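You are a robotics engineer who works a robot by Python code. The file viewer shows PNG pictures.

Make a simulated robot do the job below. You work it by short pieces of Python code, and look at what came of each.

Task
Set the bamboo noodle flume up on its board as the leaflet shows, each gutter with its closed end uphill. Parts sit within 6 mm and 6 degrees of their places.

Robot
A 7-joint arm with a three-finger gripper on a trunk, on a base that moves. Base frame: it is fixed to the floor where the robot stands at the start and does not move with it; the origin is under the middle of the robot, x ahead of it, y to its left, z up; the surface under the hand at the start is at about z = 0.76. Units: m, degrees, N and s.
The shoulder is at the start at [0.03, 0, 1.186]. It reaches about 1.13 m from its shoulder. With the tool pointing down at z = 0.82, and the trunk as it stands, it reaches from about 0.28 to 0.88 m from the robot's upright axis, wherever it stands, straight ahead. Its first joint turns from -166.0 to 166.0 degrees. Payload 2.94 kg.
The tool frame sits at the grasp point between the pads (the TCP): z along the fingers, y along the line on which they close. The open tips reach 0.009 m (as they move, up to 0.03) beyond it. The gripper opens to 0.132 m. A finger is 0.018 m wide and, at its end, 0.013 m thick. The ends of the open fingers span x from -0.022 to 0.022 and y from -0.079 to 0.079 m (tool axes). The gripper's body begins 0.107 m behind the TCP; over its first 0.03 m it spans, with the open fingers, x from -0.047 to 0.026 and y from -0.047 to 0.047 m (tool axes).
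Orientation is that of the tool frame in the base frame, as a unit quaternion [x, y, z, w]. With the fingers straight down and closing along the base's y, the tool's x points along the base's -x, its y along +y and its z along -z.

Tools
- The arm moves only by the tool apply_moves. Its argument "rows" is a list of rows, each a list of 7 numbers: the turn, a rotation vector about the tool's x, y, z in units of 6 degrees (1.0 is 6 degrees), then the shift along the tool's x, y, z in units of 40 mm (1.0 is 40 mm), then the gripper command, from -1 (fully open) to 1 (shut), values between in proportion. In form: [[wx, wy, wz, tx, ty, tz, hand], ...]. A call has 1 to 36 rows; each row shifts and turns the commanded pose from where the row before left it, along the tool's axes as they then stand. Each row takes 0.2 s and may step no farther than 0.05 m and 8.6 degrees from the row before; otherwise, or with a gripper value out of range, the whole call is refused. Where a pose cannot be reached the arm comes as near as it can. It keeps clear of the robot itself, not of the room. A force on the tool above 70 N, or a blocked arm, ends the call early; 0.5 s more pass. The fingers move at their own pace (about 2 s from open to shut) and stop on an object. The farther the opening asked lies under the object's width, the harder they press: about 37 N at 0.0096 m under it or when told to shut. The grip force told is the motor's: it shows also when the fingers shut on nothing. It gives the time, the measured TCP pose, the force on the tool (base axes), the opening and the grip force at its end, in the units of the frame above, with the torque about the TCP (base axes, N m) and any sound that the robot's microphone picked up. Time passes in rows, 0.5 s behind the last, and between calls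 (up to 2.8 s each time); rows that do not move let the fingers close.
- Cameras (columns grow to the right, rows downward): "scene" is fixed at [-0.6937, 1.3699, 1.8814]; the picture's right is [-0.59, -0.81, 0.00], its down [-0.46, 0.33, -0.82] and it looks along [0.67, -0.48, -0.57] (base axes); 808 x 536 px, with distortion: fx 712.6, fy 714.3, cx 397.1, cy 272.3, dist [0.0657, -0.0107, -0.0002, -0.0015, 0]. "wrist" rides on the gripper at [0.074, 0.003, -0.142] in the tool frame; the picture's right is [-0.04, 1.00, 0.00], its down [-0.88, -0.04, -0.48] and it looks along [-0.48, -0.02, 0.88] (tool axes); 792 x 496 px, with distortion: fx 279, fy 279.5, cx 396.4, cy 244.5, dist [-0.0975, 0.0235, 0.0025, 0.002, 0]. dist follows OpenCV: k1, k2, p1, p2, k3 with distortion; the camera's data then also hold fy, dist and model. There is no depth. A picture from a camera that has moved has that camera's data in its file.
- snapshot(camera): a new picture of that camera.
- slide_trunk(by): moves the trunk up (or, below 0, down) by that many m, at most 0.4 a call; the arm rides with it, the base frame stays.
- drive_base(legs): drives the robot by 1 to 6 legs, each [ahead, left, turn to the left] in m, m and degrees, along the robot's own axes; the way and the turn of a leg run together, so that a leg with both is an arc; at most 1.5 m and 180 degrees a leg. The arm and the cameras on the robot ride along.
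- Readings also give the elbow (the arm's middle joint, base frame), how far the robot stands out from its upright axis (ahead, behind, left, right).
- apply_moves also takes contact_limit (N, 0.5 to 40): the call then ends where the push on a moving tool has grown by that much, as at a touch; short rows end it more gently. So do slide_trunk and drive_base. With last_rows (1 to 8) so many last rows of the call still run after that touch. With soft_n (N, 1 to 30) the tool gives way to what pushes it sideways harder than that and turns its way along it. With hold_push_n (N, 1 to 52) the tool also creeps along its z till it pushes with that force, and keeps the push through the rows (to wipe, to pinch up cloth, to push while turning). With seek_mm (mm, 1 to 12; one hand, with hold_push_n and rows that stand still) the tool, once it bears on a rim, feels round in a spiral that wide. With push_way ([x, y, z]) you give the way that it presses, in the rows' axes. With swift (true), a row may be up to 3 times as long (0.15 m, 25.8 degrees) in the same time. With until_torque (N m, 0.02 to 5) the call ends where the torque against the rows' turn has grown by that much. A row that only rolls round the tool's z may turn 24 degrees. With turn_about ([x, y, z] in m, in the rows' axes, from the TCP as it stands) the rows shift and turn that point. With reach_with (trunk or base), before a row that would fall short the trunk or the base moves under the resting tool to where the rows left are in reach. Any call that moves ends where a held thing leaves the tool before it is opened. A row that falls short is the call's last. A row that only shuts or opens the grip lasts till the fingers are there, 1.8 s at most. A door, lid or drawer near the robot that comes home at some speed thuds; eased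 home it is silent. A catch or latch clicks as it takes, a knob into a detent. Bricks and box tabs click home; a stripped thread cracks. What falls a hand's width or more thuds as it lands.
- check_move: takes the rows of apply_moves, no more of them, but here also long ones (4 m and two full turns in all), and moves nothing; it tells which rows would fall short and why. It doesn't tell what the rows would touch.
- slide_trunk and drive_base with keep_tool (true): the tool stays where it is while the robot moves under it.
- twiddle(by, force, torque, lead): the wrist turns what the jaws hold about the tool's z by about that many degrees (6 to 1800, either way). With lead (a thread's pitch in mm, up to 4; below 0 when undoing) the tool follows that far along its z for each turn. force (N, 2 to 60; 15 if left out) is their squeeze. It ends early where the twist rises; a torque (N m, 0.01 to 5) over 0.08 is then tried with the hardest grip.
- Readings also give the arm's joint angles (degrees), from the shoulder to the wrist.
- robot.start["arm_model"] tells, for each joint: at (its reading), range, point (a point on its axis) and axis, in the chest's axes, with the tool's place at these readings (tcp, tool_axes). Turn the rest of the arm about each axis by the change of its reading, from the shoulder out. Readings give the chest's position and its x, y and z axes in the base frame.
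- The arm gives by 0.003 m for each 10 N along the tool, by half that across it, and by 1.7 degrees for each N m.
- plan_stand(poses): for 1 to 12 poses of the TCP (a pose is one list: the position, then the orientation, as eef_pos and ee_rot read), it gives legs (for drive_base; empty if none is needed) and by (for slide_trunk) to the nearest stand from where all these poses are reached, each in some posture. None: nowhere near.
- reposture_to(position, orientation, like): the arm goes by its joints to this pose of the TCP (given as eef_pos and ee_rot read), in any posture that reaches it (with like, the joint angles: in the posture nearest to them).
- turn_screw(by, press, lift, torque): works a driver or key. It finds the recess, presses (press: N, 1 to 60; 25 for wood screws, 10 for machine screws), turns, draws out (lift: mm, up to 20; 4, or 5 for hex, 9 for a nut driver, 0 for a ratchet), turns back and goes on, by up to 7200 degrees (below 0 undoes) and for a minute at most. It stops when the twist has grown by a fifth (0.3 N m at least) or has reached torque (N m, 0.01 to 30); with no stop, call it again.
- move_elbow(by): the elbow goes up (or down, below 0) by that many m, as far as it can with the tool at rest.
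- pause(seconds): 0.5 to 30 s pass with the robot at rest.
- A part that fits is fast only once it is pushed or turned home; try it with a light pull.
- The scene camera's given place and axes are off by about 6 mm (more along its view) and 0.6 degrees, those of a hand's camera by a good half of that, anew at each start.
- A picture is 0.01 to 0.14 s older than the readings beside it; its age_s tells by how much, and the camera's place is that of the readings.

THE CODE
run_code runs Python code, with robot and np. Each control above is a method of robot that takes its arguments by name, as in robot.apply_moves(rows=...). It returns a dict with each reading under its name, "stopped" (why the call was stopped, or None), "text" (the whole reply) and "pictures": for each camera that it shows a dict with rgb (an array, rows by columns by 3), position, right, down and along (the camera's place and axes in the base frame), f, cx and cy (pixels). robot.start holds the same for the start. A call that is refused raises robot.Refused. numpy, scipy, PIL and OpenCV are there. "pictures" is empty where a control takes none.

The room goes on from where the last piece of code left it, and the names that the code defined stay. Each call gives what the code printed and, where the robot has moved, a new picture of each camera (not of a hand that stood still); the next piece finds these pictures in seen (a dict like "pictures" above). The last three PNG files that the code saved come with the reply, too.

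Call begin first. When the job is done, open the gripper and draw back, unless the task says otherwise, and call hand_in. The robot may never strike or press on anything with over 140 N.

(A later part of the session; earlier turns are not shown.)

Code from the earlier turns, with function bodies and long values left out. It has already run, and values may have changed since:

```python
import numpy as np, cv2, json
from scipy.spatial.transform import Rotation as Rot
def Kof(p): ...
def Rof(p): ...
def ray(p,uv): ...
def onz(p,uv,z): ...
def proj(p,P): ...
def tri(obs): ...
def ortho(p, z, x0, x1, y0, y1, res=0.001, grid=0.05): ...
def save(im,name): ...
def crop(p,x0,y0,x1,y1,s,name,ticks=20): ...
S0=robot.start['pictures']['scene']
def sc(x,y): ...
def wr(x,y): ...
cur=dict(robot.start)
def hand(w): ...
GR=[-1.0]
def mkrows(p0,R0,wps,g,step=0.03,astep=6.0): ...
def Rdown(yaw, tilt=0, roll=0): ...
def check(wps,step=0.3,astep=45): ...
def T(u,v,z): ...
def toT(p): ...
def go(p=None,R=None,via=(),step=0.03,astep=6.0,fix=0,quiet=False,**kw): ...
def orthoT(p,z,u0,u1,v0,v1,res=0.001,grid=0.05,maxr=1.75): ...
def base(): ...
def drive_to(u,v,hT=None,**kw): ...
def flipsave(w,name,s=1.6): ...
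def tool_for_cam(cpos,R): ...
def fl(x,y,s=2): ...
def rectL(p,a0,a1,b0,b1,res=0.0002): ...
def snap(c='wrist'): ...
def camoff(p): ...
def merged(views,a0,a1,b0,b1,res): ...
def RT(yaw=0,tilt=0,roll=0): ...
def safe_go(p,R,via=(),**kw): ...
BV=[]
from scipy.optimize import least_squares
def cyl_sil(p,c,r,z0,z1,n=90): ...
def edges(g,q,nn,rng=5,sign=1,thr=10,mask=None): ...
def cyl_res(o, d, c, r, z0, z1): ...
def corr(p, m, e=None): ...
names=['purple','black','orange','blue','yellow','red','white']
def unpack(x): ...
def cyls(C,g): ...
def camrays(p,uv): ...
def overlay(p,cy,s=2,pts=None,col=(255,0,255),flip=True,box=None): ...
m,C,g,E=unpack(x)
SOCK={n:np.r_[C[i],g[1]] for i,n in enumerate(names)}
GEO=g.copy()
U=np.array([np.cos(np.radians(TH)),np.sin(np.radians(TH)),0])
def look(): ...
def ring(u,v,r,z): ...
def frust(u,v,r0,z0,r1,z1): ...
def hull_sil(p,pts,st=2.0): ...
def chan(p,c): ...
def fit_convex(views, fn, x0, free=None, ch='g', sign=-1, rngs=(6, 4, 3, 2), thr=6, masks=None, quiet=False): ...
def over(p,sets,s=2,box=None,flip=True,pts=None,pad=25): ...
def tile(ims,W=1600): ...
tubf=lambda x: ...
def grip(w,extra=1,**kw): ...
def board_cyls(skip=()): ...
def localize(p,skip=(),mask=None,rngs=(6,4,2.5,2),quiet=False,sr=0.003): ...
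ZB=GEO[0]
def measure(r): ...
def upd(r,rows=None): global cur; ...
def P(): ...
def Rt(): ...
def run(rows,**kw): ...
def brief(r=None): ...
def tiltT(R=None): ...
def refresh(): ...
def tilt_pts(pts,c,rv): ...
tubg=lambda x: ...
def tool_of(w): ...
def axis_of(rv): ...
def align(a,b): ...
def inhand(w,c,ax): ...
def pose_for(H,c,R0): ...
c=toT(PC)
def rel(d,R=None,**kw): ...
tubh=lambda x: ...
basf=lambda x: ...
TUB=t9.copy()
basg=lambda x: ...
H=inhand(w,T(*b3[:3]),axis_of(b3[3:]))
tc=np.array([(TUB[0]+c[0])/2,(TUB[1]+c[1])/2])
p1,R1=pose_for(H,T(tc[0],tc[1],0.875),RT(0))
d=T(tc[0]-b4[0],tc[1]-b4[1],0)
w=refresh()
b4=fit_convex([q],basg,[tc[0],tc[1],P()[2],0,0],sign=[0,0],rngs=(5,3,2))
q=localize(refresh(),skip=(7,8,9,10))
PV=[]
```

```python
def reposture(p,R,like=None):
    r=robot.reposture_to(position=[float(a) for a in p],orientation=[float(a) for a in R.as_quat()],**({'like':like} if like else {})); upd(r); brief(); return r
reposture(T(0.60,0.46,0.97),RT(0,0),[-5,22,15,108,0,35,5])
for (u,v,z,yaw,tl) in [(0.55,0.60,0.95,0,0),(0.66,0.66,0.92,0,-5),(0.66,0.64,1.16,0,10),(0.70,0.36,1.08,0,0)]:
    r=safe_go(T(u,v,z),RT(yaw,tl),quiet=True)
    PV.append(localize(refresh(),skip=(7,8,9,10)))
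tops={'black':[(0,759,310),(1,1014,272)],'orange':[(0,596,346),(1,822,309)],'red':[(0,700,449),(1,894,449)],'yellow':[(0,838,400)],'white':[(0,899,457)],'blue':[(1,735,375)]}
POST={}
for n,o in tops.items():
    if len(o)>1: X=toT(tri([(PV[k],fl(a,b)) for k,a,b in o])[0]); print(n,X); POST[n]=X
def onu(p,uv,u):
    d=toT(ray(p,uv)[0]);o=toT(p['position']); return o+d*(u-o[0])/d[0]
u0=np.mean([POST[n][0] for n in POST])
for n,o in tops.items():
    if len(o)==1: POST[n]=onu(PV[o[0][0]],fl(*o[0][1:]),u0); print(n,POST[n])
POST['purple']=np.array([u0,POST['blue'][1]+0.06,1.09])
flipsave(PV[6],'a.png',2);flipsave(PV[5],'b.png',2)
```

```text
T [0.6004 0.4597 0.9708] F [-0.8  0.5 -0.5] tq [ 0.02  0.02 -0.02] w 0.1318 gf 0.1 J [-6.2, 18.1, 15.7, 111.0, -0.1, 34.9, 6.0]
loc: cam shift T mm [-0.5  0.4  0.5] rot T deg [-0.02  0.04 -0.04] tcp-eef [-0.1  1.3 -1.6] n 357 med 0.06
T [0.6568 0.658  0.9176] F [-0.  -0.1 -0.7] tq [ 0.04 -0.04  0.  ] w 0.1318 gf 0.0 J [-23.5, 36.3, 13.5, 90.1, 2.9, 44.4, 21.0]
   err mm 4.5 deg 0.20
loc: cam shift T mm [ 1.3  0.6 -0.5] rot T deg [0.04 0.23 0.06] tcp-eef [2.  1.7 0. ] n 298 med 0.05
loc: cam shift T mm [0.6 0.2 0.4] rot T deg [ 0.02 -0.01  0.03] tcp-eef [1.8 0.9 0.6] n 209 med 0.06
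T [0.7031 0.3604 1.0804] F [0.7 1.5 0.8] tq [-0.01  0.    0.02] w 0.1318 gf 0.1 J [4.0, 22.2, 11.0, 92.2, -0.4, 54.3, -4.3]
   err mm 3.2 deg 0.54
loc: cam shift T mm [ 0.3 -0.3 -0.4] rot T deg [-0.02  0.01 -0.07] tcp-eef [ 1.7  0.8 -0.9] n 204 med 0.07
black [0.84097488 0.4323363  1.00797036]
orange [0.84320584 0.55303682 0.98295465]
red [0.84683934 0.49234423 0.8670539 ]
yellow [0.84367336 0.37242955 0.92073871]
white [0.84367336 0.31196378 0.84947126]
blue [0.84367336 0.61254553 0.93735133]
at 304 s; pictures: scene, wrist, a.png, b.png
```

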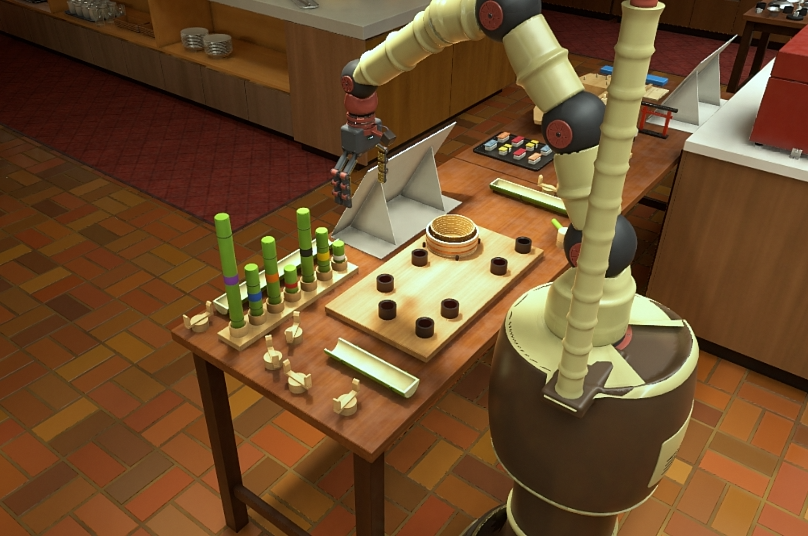

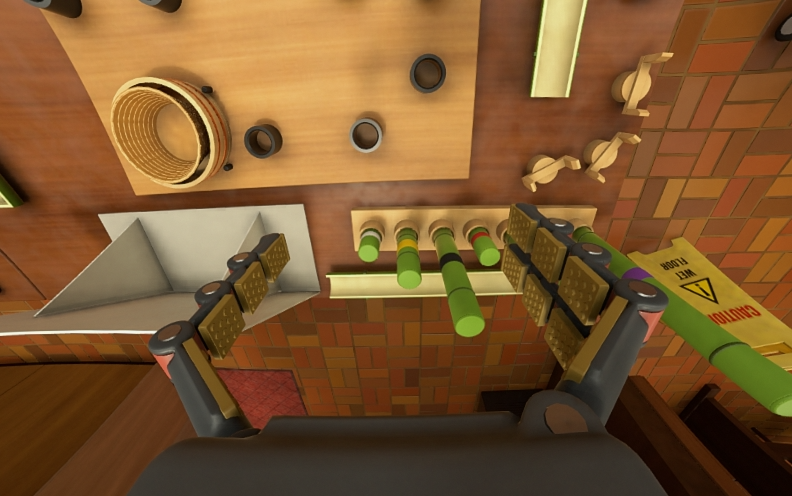

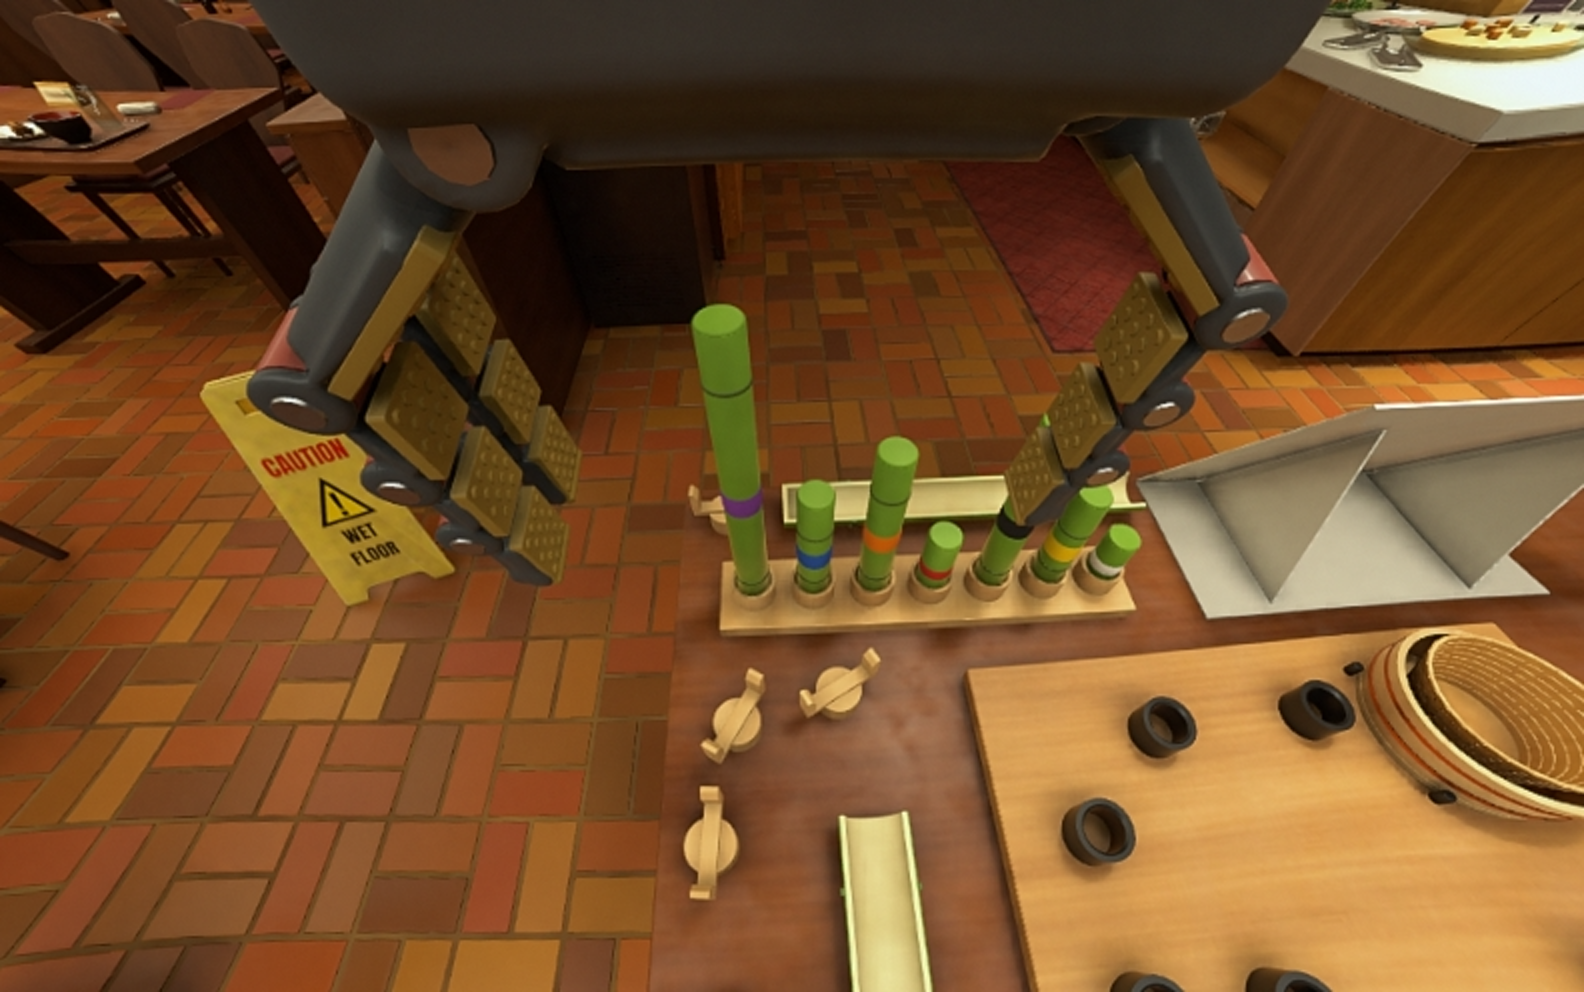

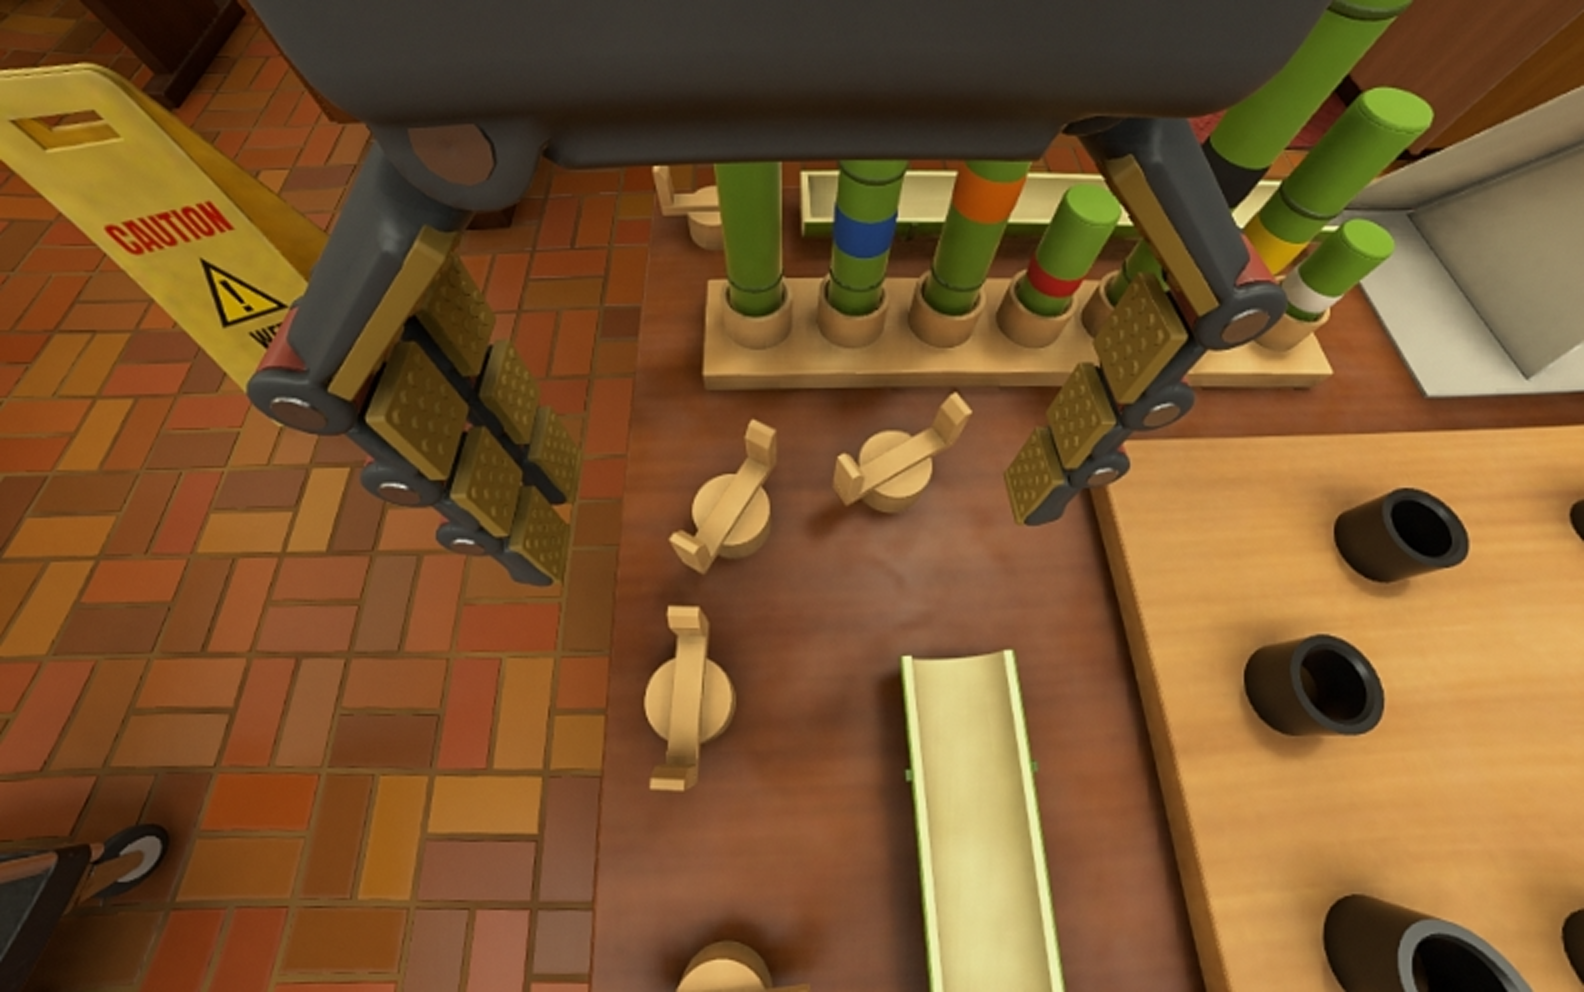

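```python
POST['purple']=onu(PV[6],fl(719,320),u0); print(POST['purple'])
def postpts(x,zlow=0.812,L=None):
    c=T(x[0],x[1],x[2]); L=x[2]-zlow if L is None else L
    pts=np.vstack([ring(x[0],x[1],x[5]-0.001,x[2]),ring(x[0],x[1],x[5],x[2]-0.001),ring(x[0],x[1],x[5],x[2]-L)])
    return tilt_pts(pts,c,x[3:5])
PF={}
for n in names:
    PF[n]=fit_convex(PV,lambda x:[postpts(x)],[*POST[n],0,0,0.015],ch='gr',sign=-1,rngs=(4,3,2,2),thr=5,quiet=True)
    print(n,np.round(PF[n][[0,1,2,5]],4),np.round(np.degrees(PF[n][3:5]),2))
save(tile([over(p,[postpts(PF[n]) for n in names],3,'auto',pad=10) for p in (PV[1],PV[6],PV[7])]),'a.png')
# socket bore
q=corr(BV[2],m,E[2]); 
im=orthoT(q,0.8169,0.445,0.51,0.272,0.338,0.0001,0.005); 
im2=orthoT(q,0.7868,0.445,0.51,0.272,0.338,0.0001,0.005); save(np.hstack([im,im2]),'b.png')
```

```text
[0.84367336 0.6730396  1.09965141]
purple [0.8466 0.6747 1.1002 0.0146] [-0.23 -0.36]
black [0.8393 0.4328 1.0101 0.0157] [0.14 1.1 ]
orange [0.843  0.5524 0.9849 0.0154] [0.73 2.57]
blue [0.8446 0.6133 0.9385 0.0155] [0.11 4.33]
yellow [0.8383 0.373  0.9257 0.0155] [-0.1 -0.6]
red [0.8402 0.4931 0.8726 0.0155] [-0.06  1.55]
white [0.8371 0.3132 0.8557 0.0153] [-2.16 -2.33]
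at 304 s; pictures: a.png, b.png
```

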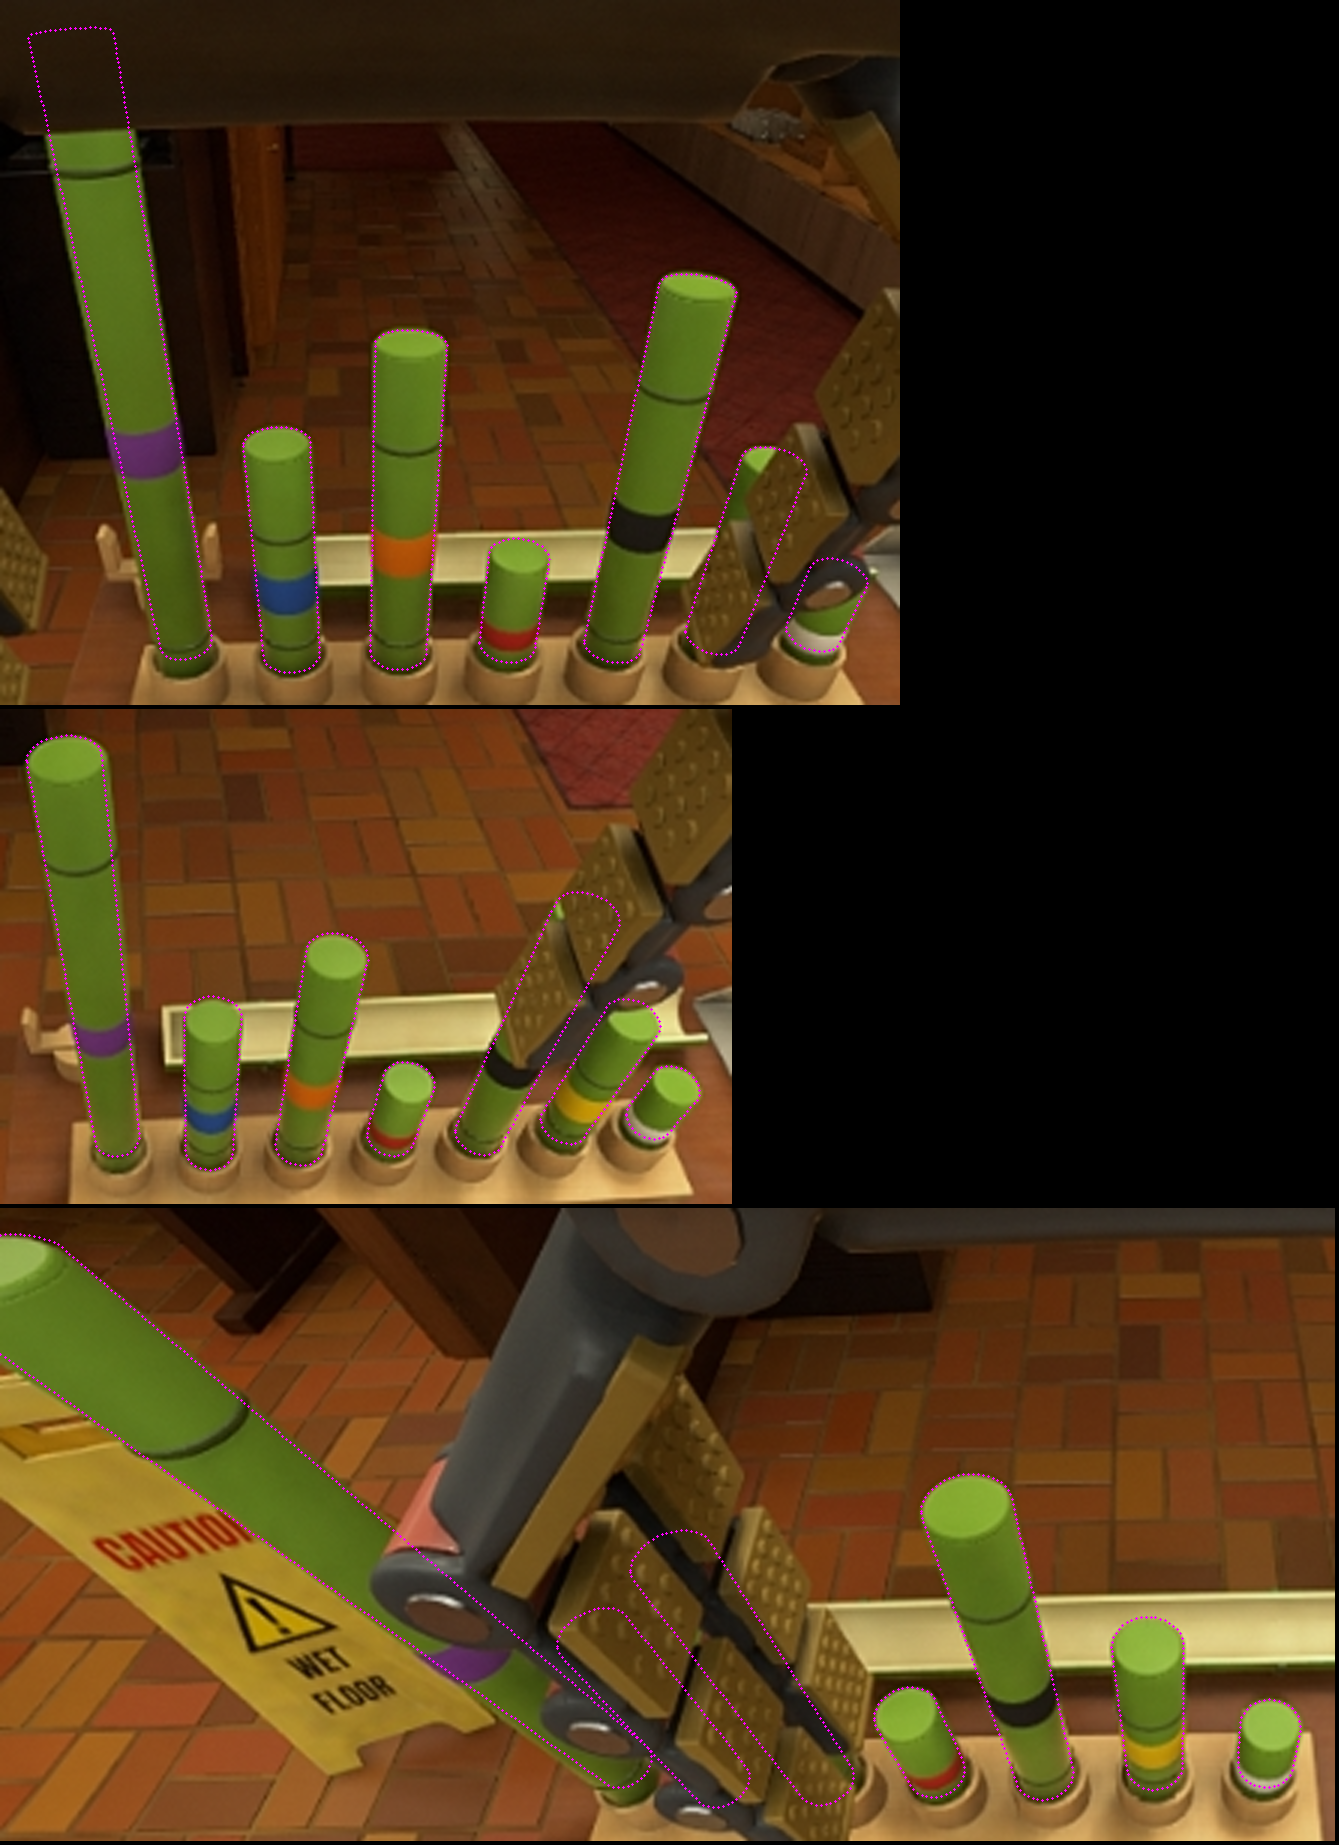

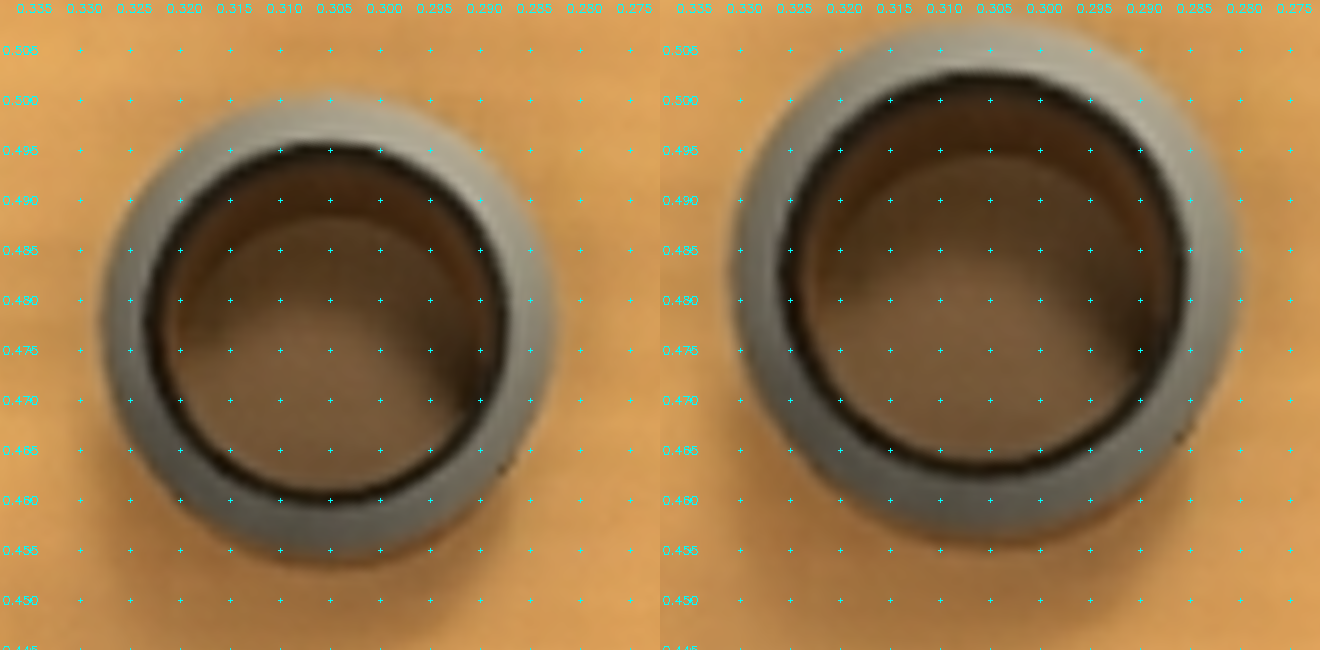

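```python
for i,n in enumerate(['white','yellow','black','red','orange','blue','purple']):
    x0=[0.839,0.313+0.06*i,{'purple':1.106,'black':1.010,'orange':0.988,'blue':0.944,'yellow':0.925,'red':0.8726,'white':0.855}[n],0,0,0.0155]
    PF[n]=fit_convex(PV,lambda x:[postpts(x)],x0,free=[0,1,2,5],ch='gr',sign=-1,rngs=(3,2,2),thr=5,quiet=True)
    print(n,np.round(PF[n][[0,1,2,5]],4))
s0=dict(S0);s0['q']=[0,0,0,1];s0['eef']=np.zeros(3)
def loc_scene(s0):
    e=np.zeros(6);gr=s0['rgb'][...,0].astype(np.float32)
    for rng in (8,6,4,2.5,2):
        q=corr(s0,np.zeros(6),e);obs=[]
        for c in board_cyls():
            ed,_=edges(gr,*cyl_sil(q,*c),rng=rng if c[1]>0.01 else min(rng,3),thr=14)
            if len(ed)>5: obs.append((c,camrays(s0,ed)))
        def f(e):
            q=corr(s0,np.zeros(6),e);o=q['position']
            return np.r_[np.concatenate([cyl_res(o,d@Rof(q),*c)/np.linalg.norm(o-np.r_[c[0],0.79])*712 for c,d in obs]),0.3*e/np.array([0.006]*3+[0.01]*3)]
        sol=least_squares(f,e,loss='cauchy',f_scale=0.5 if rng<5 else 2,x_scale=0.001);e=sol.x
    print(np.round(e[:3]*1000,1),np.round(np.degrees(e[3:]),2),np.median(np.abs(sol.fun)),len(sol.fun))
    return e
SE=loc_scene(s0)
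def scene(): 
    s=corr(snap('scene'),np.zeros(6),SE); s['w']=0; return s
S1=corr(s0,np.zeros(6),SE)
save(over(S1,[postpts(PF[n]) for n in names]+[frust(*toT(SOCK[n])[:2],0.0228,ZB,0.0228,GEO[1]) for n in names],4,[200,190,560,360],flip=False),'a.png')
x=PF['purple']
print(check([(T(0.72,0.6,1.19),RT(0)),(T(x[0],x[1],1.16),RT(0)),(T(x[0],x[1],1.08),RT(0)),(T(x[0],x[1],1.19),RT(0)),(T(0.55,0.4,1.2),RT(0)),(SOCK['purple']+[0,0,0.37],RT(0)),(SOCK['purple']+[0,0,0.27],RT(0))],0.1,20))
```

```text
white [0.8374 0.3128 0.8559 0.0155]
yellow [0.8387 0.3729 0.9256 0.0157]
black [0.8382 0.4329 1.0103 0.0159]
red [0.84   0.493  0.8724 0.0155]
orange [0.8407 0.5532 0.9854 0.0157]
blue [0.8422 0.6133 0.9382 0.0158]
purple [0.839  0.6728 1.1038 0.0157]
[-8.6  0.6  4.9] [-0.28  0.18  0.18] 0.11843140974274982 263
every row is in reach
at 304 s; pictures: scene, wrist, a.png
```

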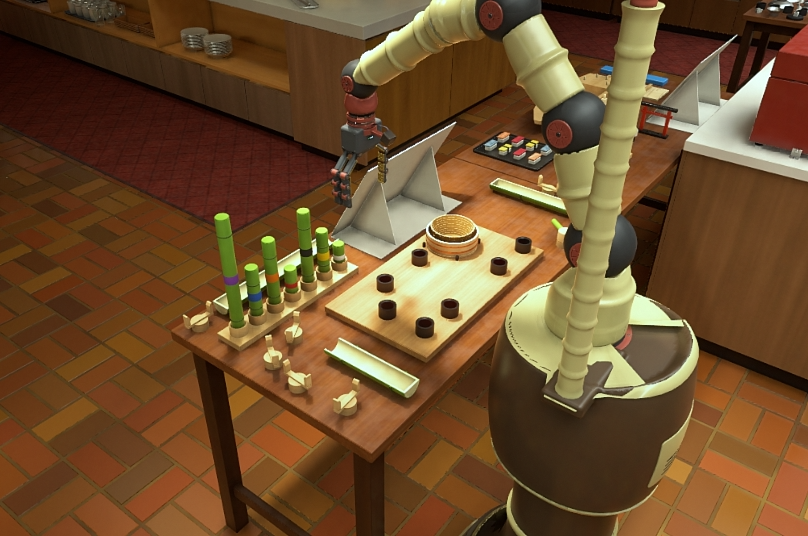

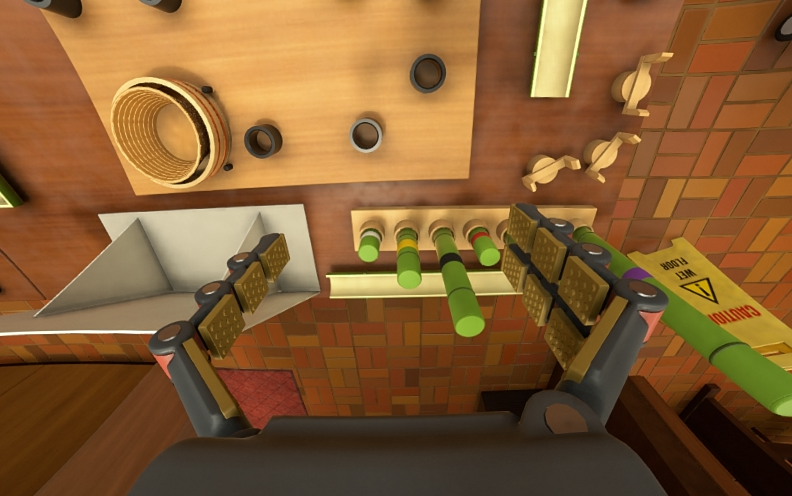

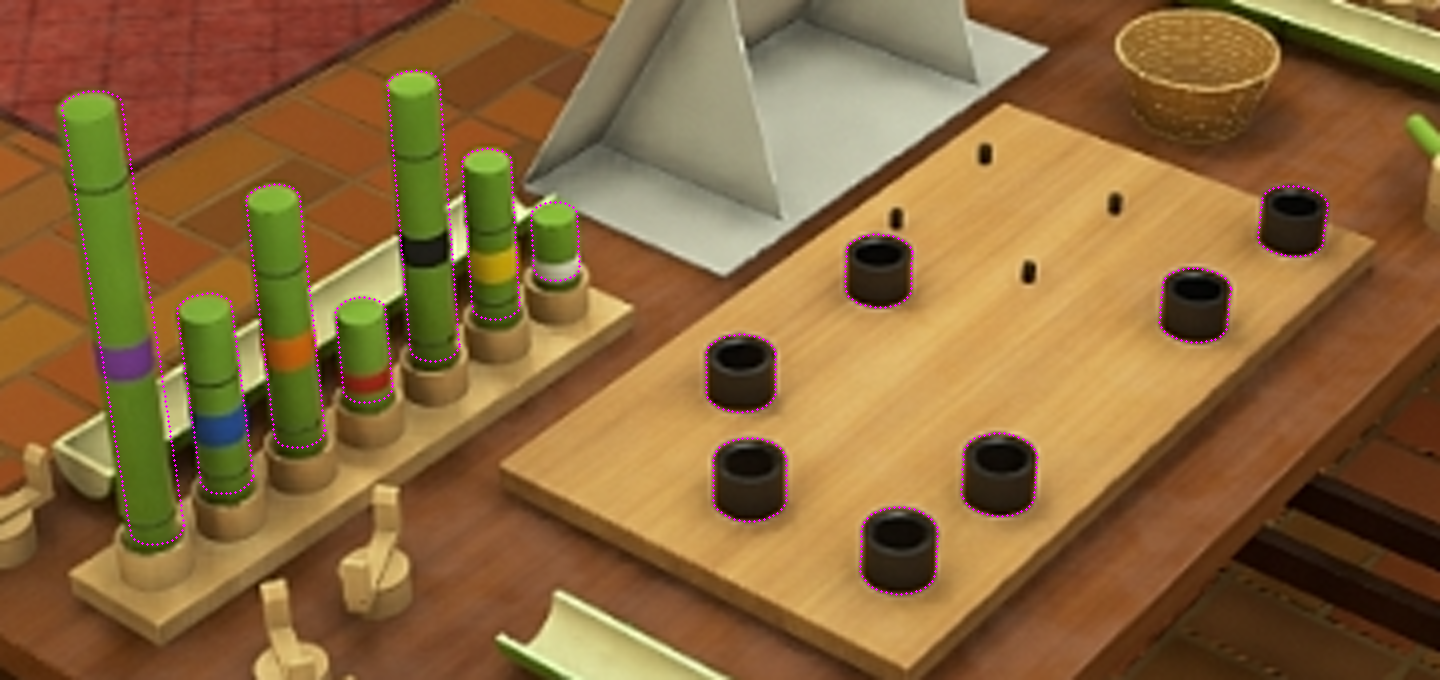

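```python
SKIP=[7,8,9,10]
def toppts(x,L=0.04): return postpts(x,L=L)
def hover_post(n,yaw=0):
    x=PF[n].copy(); x[0]=0.838
    zh=x[2]+0.045
    zs=max(P()[2],zh+0.015)
    safe_go(T(x[0]-0.06,x[1],zh+0.015),RT(yaw),via=[(np.r_[P()[:2],zs],Rt())] if zs>P()[2]+0.005 else [],quiet=True)
    if GR[0]>-1: grip(0.132,1)
    a=refresh()
    safe_go(T(x[0],x[1],zh),RT(yaw),fix=1,quiet=True)
    b=refresh()
    x[5]=0.0158
    x=fit_convex([a,b],lambda x:[postpts(x)],x,free=[0,1,2,5],ch='gr',sign=-1,rngs=(6,4,3,2),thr=5)
    xb=fit_convex([b],lambda x:[postpts(x)],x,free=[0,1],ch='gr',sign=-1,rngs=(3,2),thr=5)
    off=T(xb[0],xb[1],0)-tool_of(b)[0]; off[2]=0; print('offset',np.round(toT(off)*1000,1),'tool',np.round(toT(P()),4))
    save(tile([over(p,[postpts(x)],4,'auto') for p in (a,b)]),'a.png')
    PF[n]=x
    return off
go(T(0.70,0.5,1.17),RT(0),quiet=True)
off=hover_post('purple')
```

```text
T [0.6972 0.5024 1.1706] F [0.3 0.6 0.2] tq [-0.01 -0.01  0.01] w 0.1318 gf 0.2 J [-9.1, 19.1, 7.4, 88.5, 0.3, 64.8, 9.0]
   err mm 3.7 deg 0.24
T [0.7812 0.6741 1.1635] F [-0.   0.6 -0.3] tq [-0.02 -0.01  0.04] w 0.1318 gf 0.1 J [-21.3, 38.3, 2.4, 64.2, 0.3, 74.8, 21.3]
   err mm 3.5 deg 0.25
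[0.8404 0.673  1.1058 0.     0.     0.0154] n 246 med px 0.33
[0.8409 0.6729 1.1058 0.     0.     0.0154] n 118 med px 0.21
offset [3.4 1.1 0. ] tool [0.8371 0.6714 1.1497]
at 312 s; pictures: scene, wrist, a.png
```

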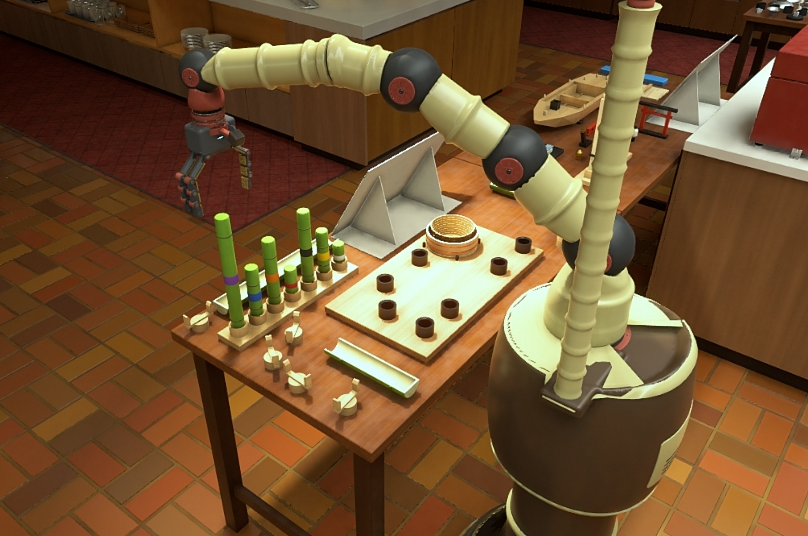

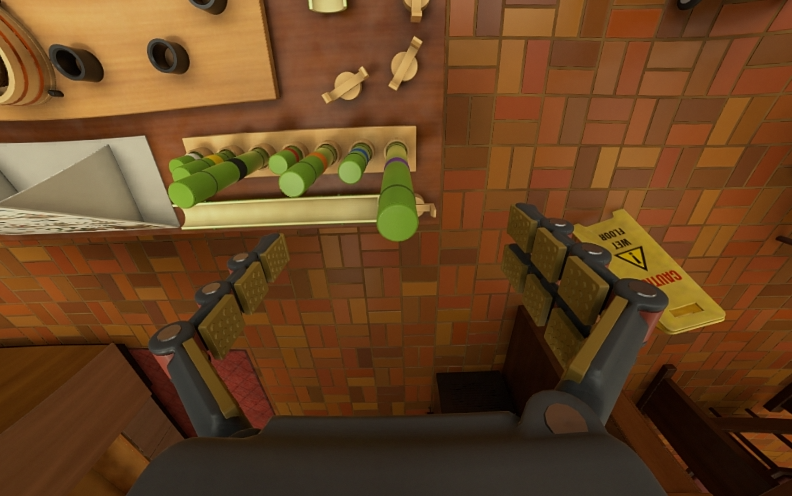

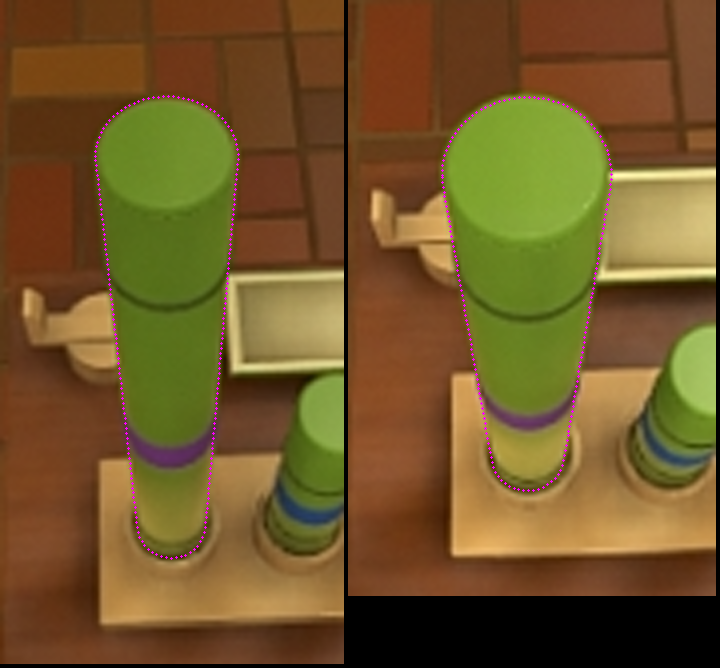

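```python
def take_post(n,off,depth=0.013,lift=0.06):
    grip(0.052,1)
    rel(off+[0,0,-0.005],step=0.01,quiet=True)
    r=go(np.r_[P()[:2],PF[n][2]-depth],Rt(),step=0.005,contact_limit=4,quiet=True)
    assert not r['stopped']
    grip(0.022,3); brief()
    r=rel([0,0,0.035],step=0.004,contact_limit=8)
    assert not r['stopped']
    rel([0,0,lift-0.035],step=0.01)
R0=RT(0); go(P(),R0,quiet=True)
take_post('purple',off-0.001*U)
w=refresh(); s=scene()
flipsave(w,'a.png',2)
```

```text
T [0.8379 0.6723 1.0935] F [0.4 0.4 0.4] tq [0.06 0.   0.01] w 0.0315 gf 30.8 J [-19.9, 49.1, 2.2, 54.3, 0.1, 74.2, 19.3]
T [0.8378 0.6722 1.1287] F [ 0.2  0.6 -1.7] tq [0.01 0.04 0.02] w 0.0315 gf 30.6 J [-19.9, 48.8, 0.7, 52.2, 0.1, 78.1, 19.4]
   err mm 0.3 deg 0.04
T [0.8381 0.6721 1.1538] F [ 0.4 -0.1 -1.5] tq [0.01 0.04 0.02] w 0.0315 gf 31.2 J [-19.9, 49.0, -0.6, 50.2, 0.1, 81.1, 19.4]
   err mm 0.4 deg 0.02
at 322 s; pictures: scene, wrist, a.png
```

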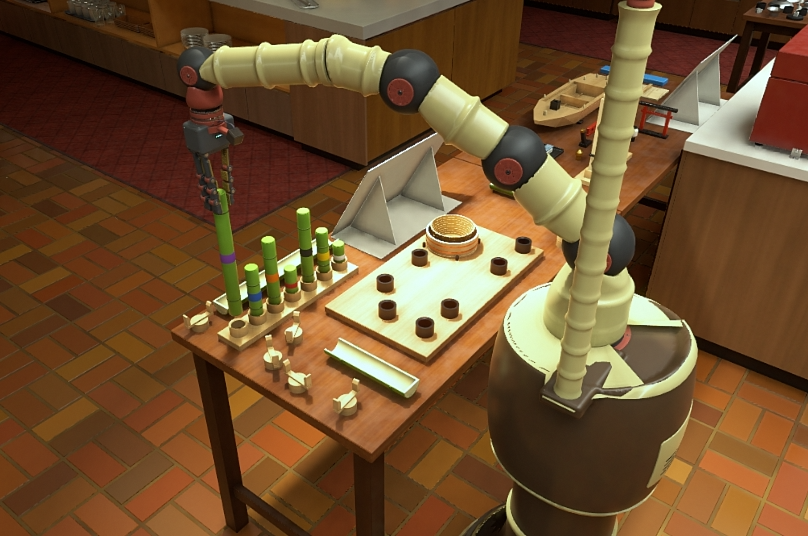

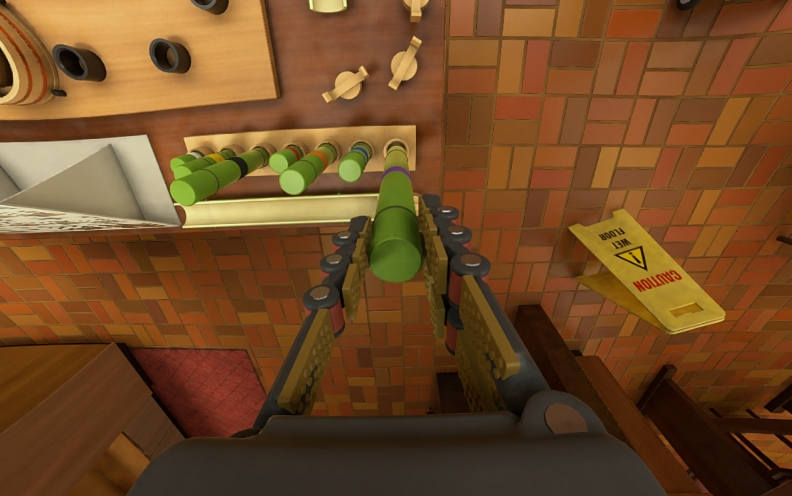

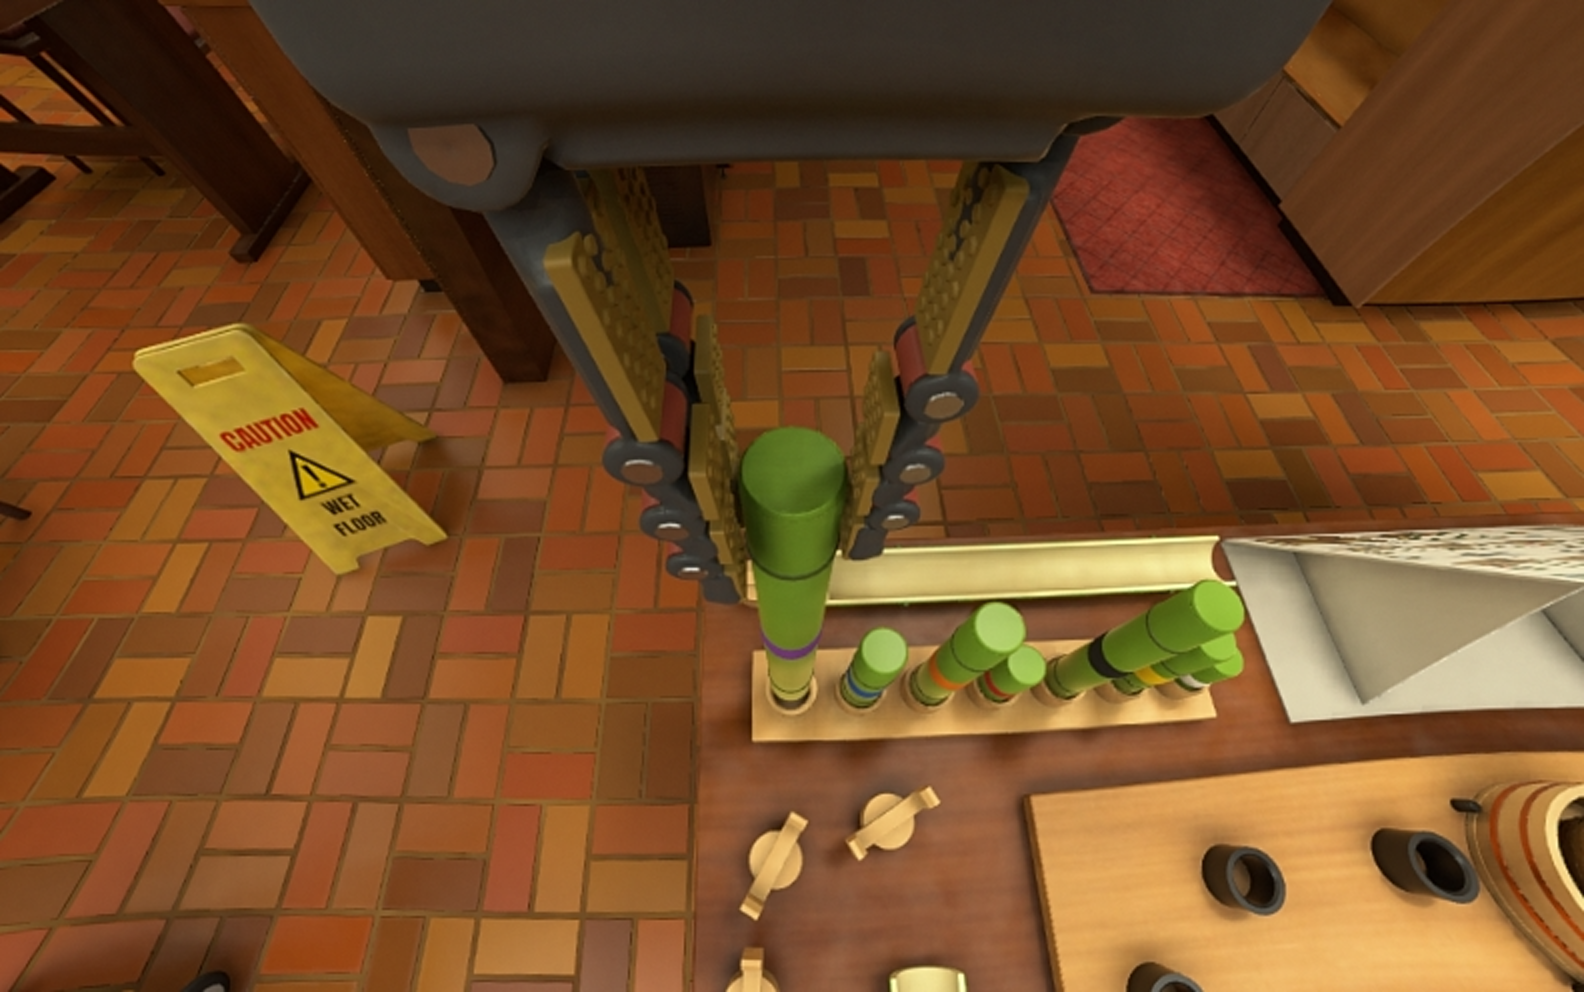

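```python
ZR=0.775
LEN={n:PF[n][2]-ZR for n in names}
n='purple'
so=SOCK[n]
zt=GEO[1]+0.015+LEN[n]-0.013
safe_go(np.r_[so[:2],zt],RT(0),via=[(np.r_[P()[:2],1.19],RT(0)),(T(0.68,0.66,1.205),RT(0)),(T(0.52,0.3,1.205),RT(0)),(np.r_[so[:2],1.205],RT(0))],step=0.025,fix=1)
w=refresh(); q=localize(w,skip=SKIP+[0]); s=scene()
tp,tR=tool_of(q); t=toT(tp)
pf=lambda x:[postpts(x,L=x[6])]
x0=[t[0],t[1],t[2]+0.013,0,0,0.0157,LEN[n]]
save(tile([over(q,pf(x0),5,'auto'),over(s,pf(x0),6,'auto',flip=False)]),'a.png')
```

```text
T [ 0.477  -0.0683  1.1467] F [ 0.7  0.8 -1.1] tq [-0.02  0.01 -0.01] w 0.0315 gf 30.9 J [51.1, 17.0, 13.9, 87.0, -0.3, 61.4, -51.5]
   err mm 0.7 deg 0.66
loc: cam shift T mm [ 0.3 -0.7 -0.3] rot T deg [-0.07 -0.01  0.07] tcp-eef [ 1.2  0.2 -0.7] n 297 med 0.08
at 332 s; pictures: scene, wrist, a.png
```

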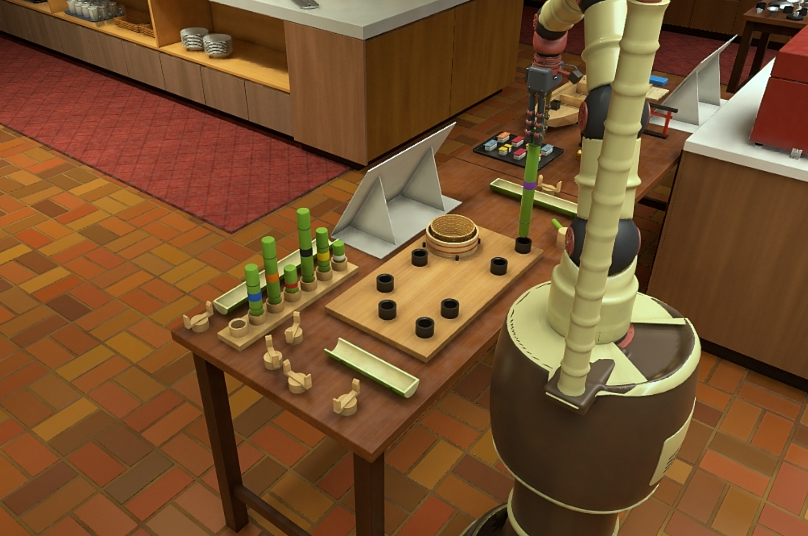

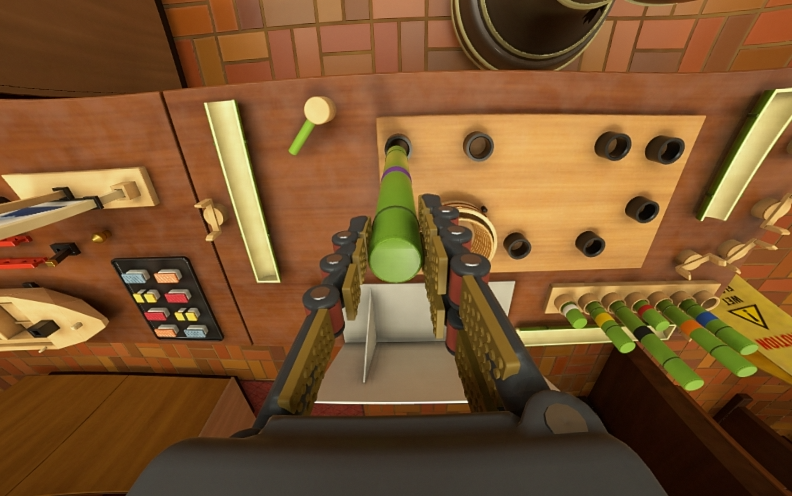

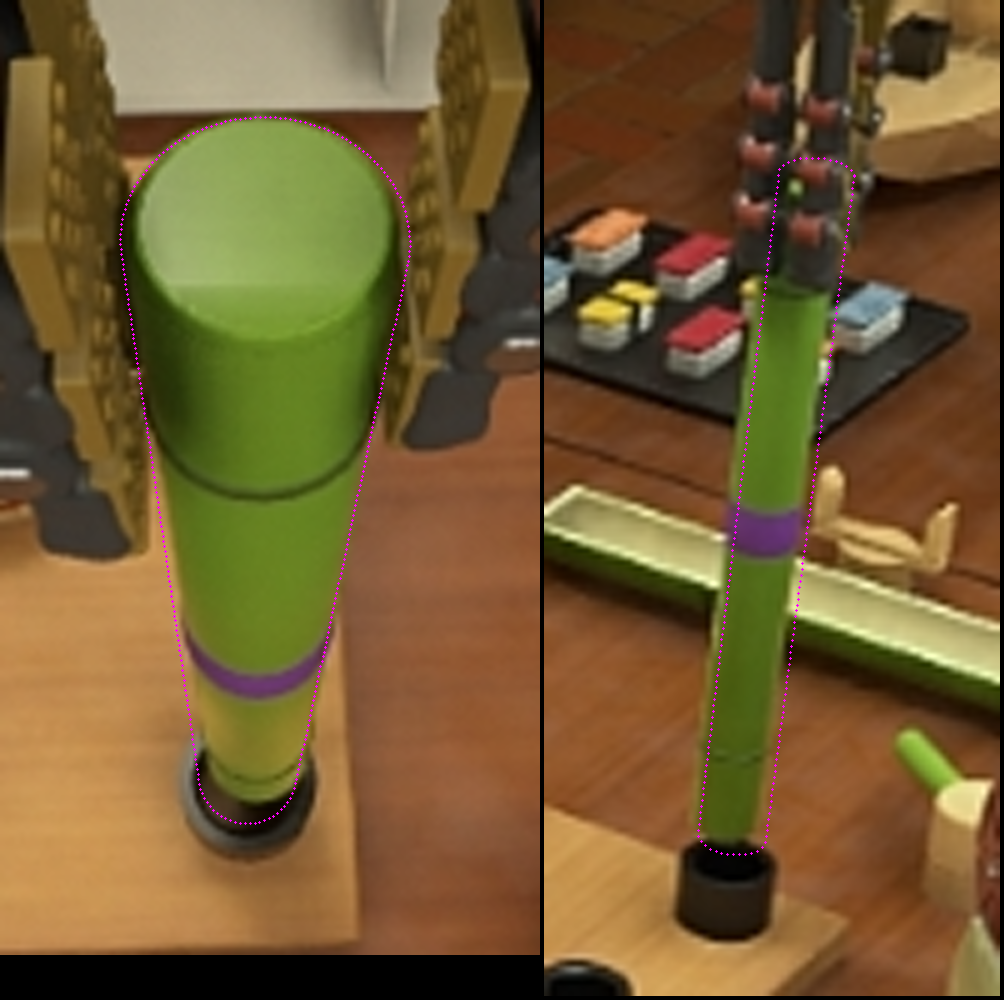

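```python
def chan(p,c):
    a=p['rgb'].astype(np.float32)
    if c=='gr': return a[...,1]-a[...,0]
    if c=='gn': return 300*(a[...,1]-a[...,0])/(a[...,1]+a[...,0]+60)
    if c=='gb': return a[...,1]-0.6*a[...,0]-0.4*a[...,2]
    return {'r':a[...,0],'g':a[...,1],'b':a[...,2],'y':a.mean(2)}[c]
print(tiltT(),tiltT(tR),tiltT(Rot.from_quat(cur['ee_rot'])))
def bottom(x): return toT(T(*x[:3])-axis_of(x[3:5])*x[6])
x0[4]=-0.015
xf=fit_convex([q,s],pf,x0,free=[0,1,2,3,4,6],ch='gb',sign=-1,rngs=(4,3,2,2,1.5),thr=4)
print('tilt',np.degrees(xf[3:5]),'bottom-socket',np.round((bottom(xf)-toT(so))*1000,1),'inhand',inhand(q,T(*xf[:3]),axis_of(xf[3:5])))
save(tile([over(q,pf(xf),5,'auto'),over(s,pf(xf),6,'auto',flip=False),over(q,[],12,[375,128,420,175])]),'a.png')
```

```text
[-0.03  0.58] [-0.02  0.58] [-0.03  0.58]
[ 0.4802 -0.0684  1.155  -0.0043 -0.0137  0.0157  0.3263] n 250 med px 0.29
tilt [-0.24695943 -0.78721229] bottom-socket [ 7.  -1.6 14.9] inhand (array([-0.00281162, -0.00043233, -0.0090843 ]), array([ 0.01339829, -0.00576908, -0.9998936 ]))
at 332 s; pictures: a.png
```

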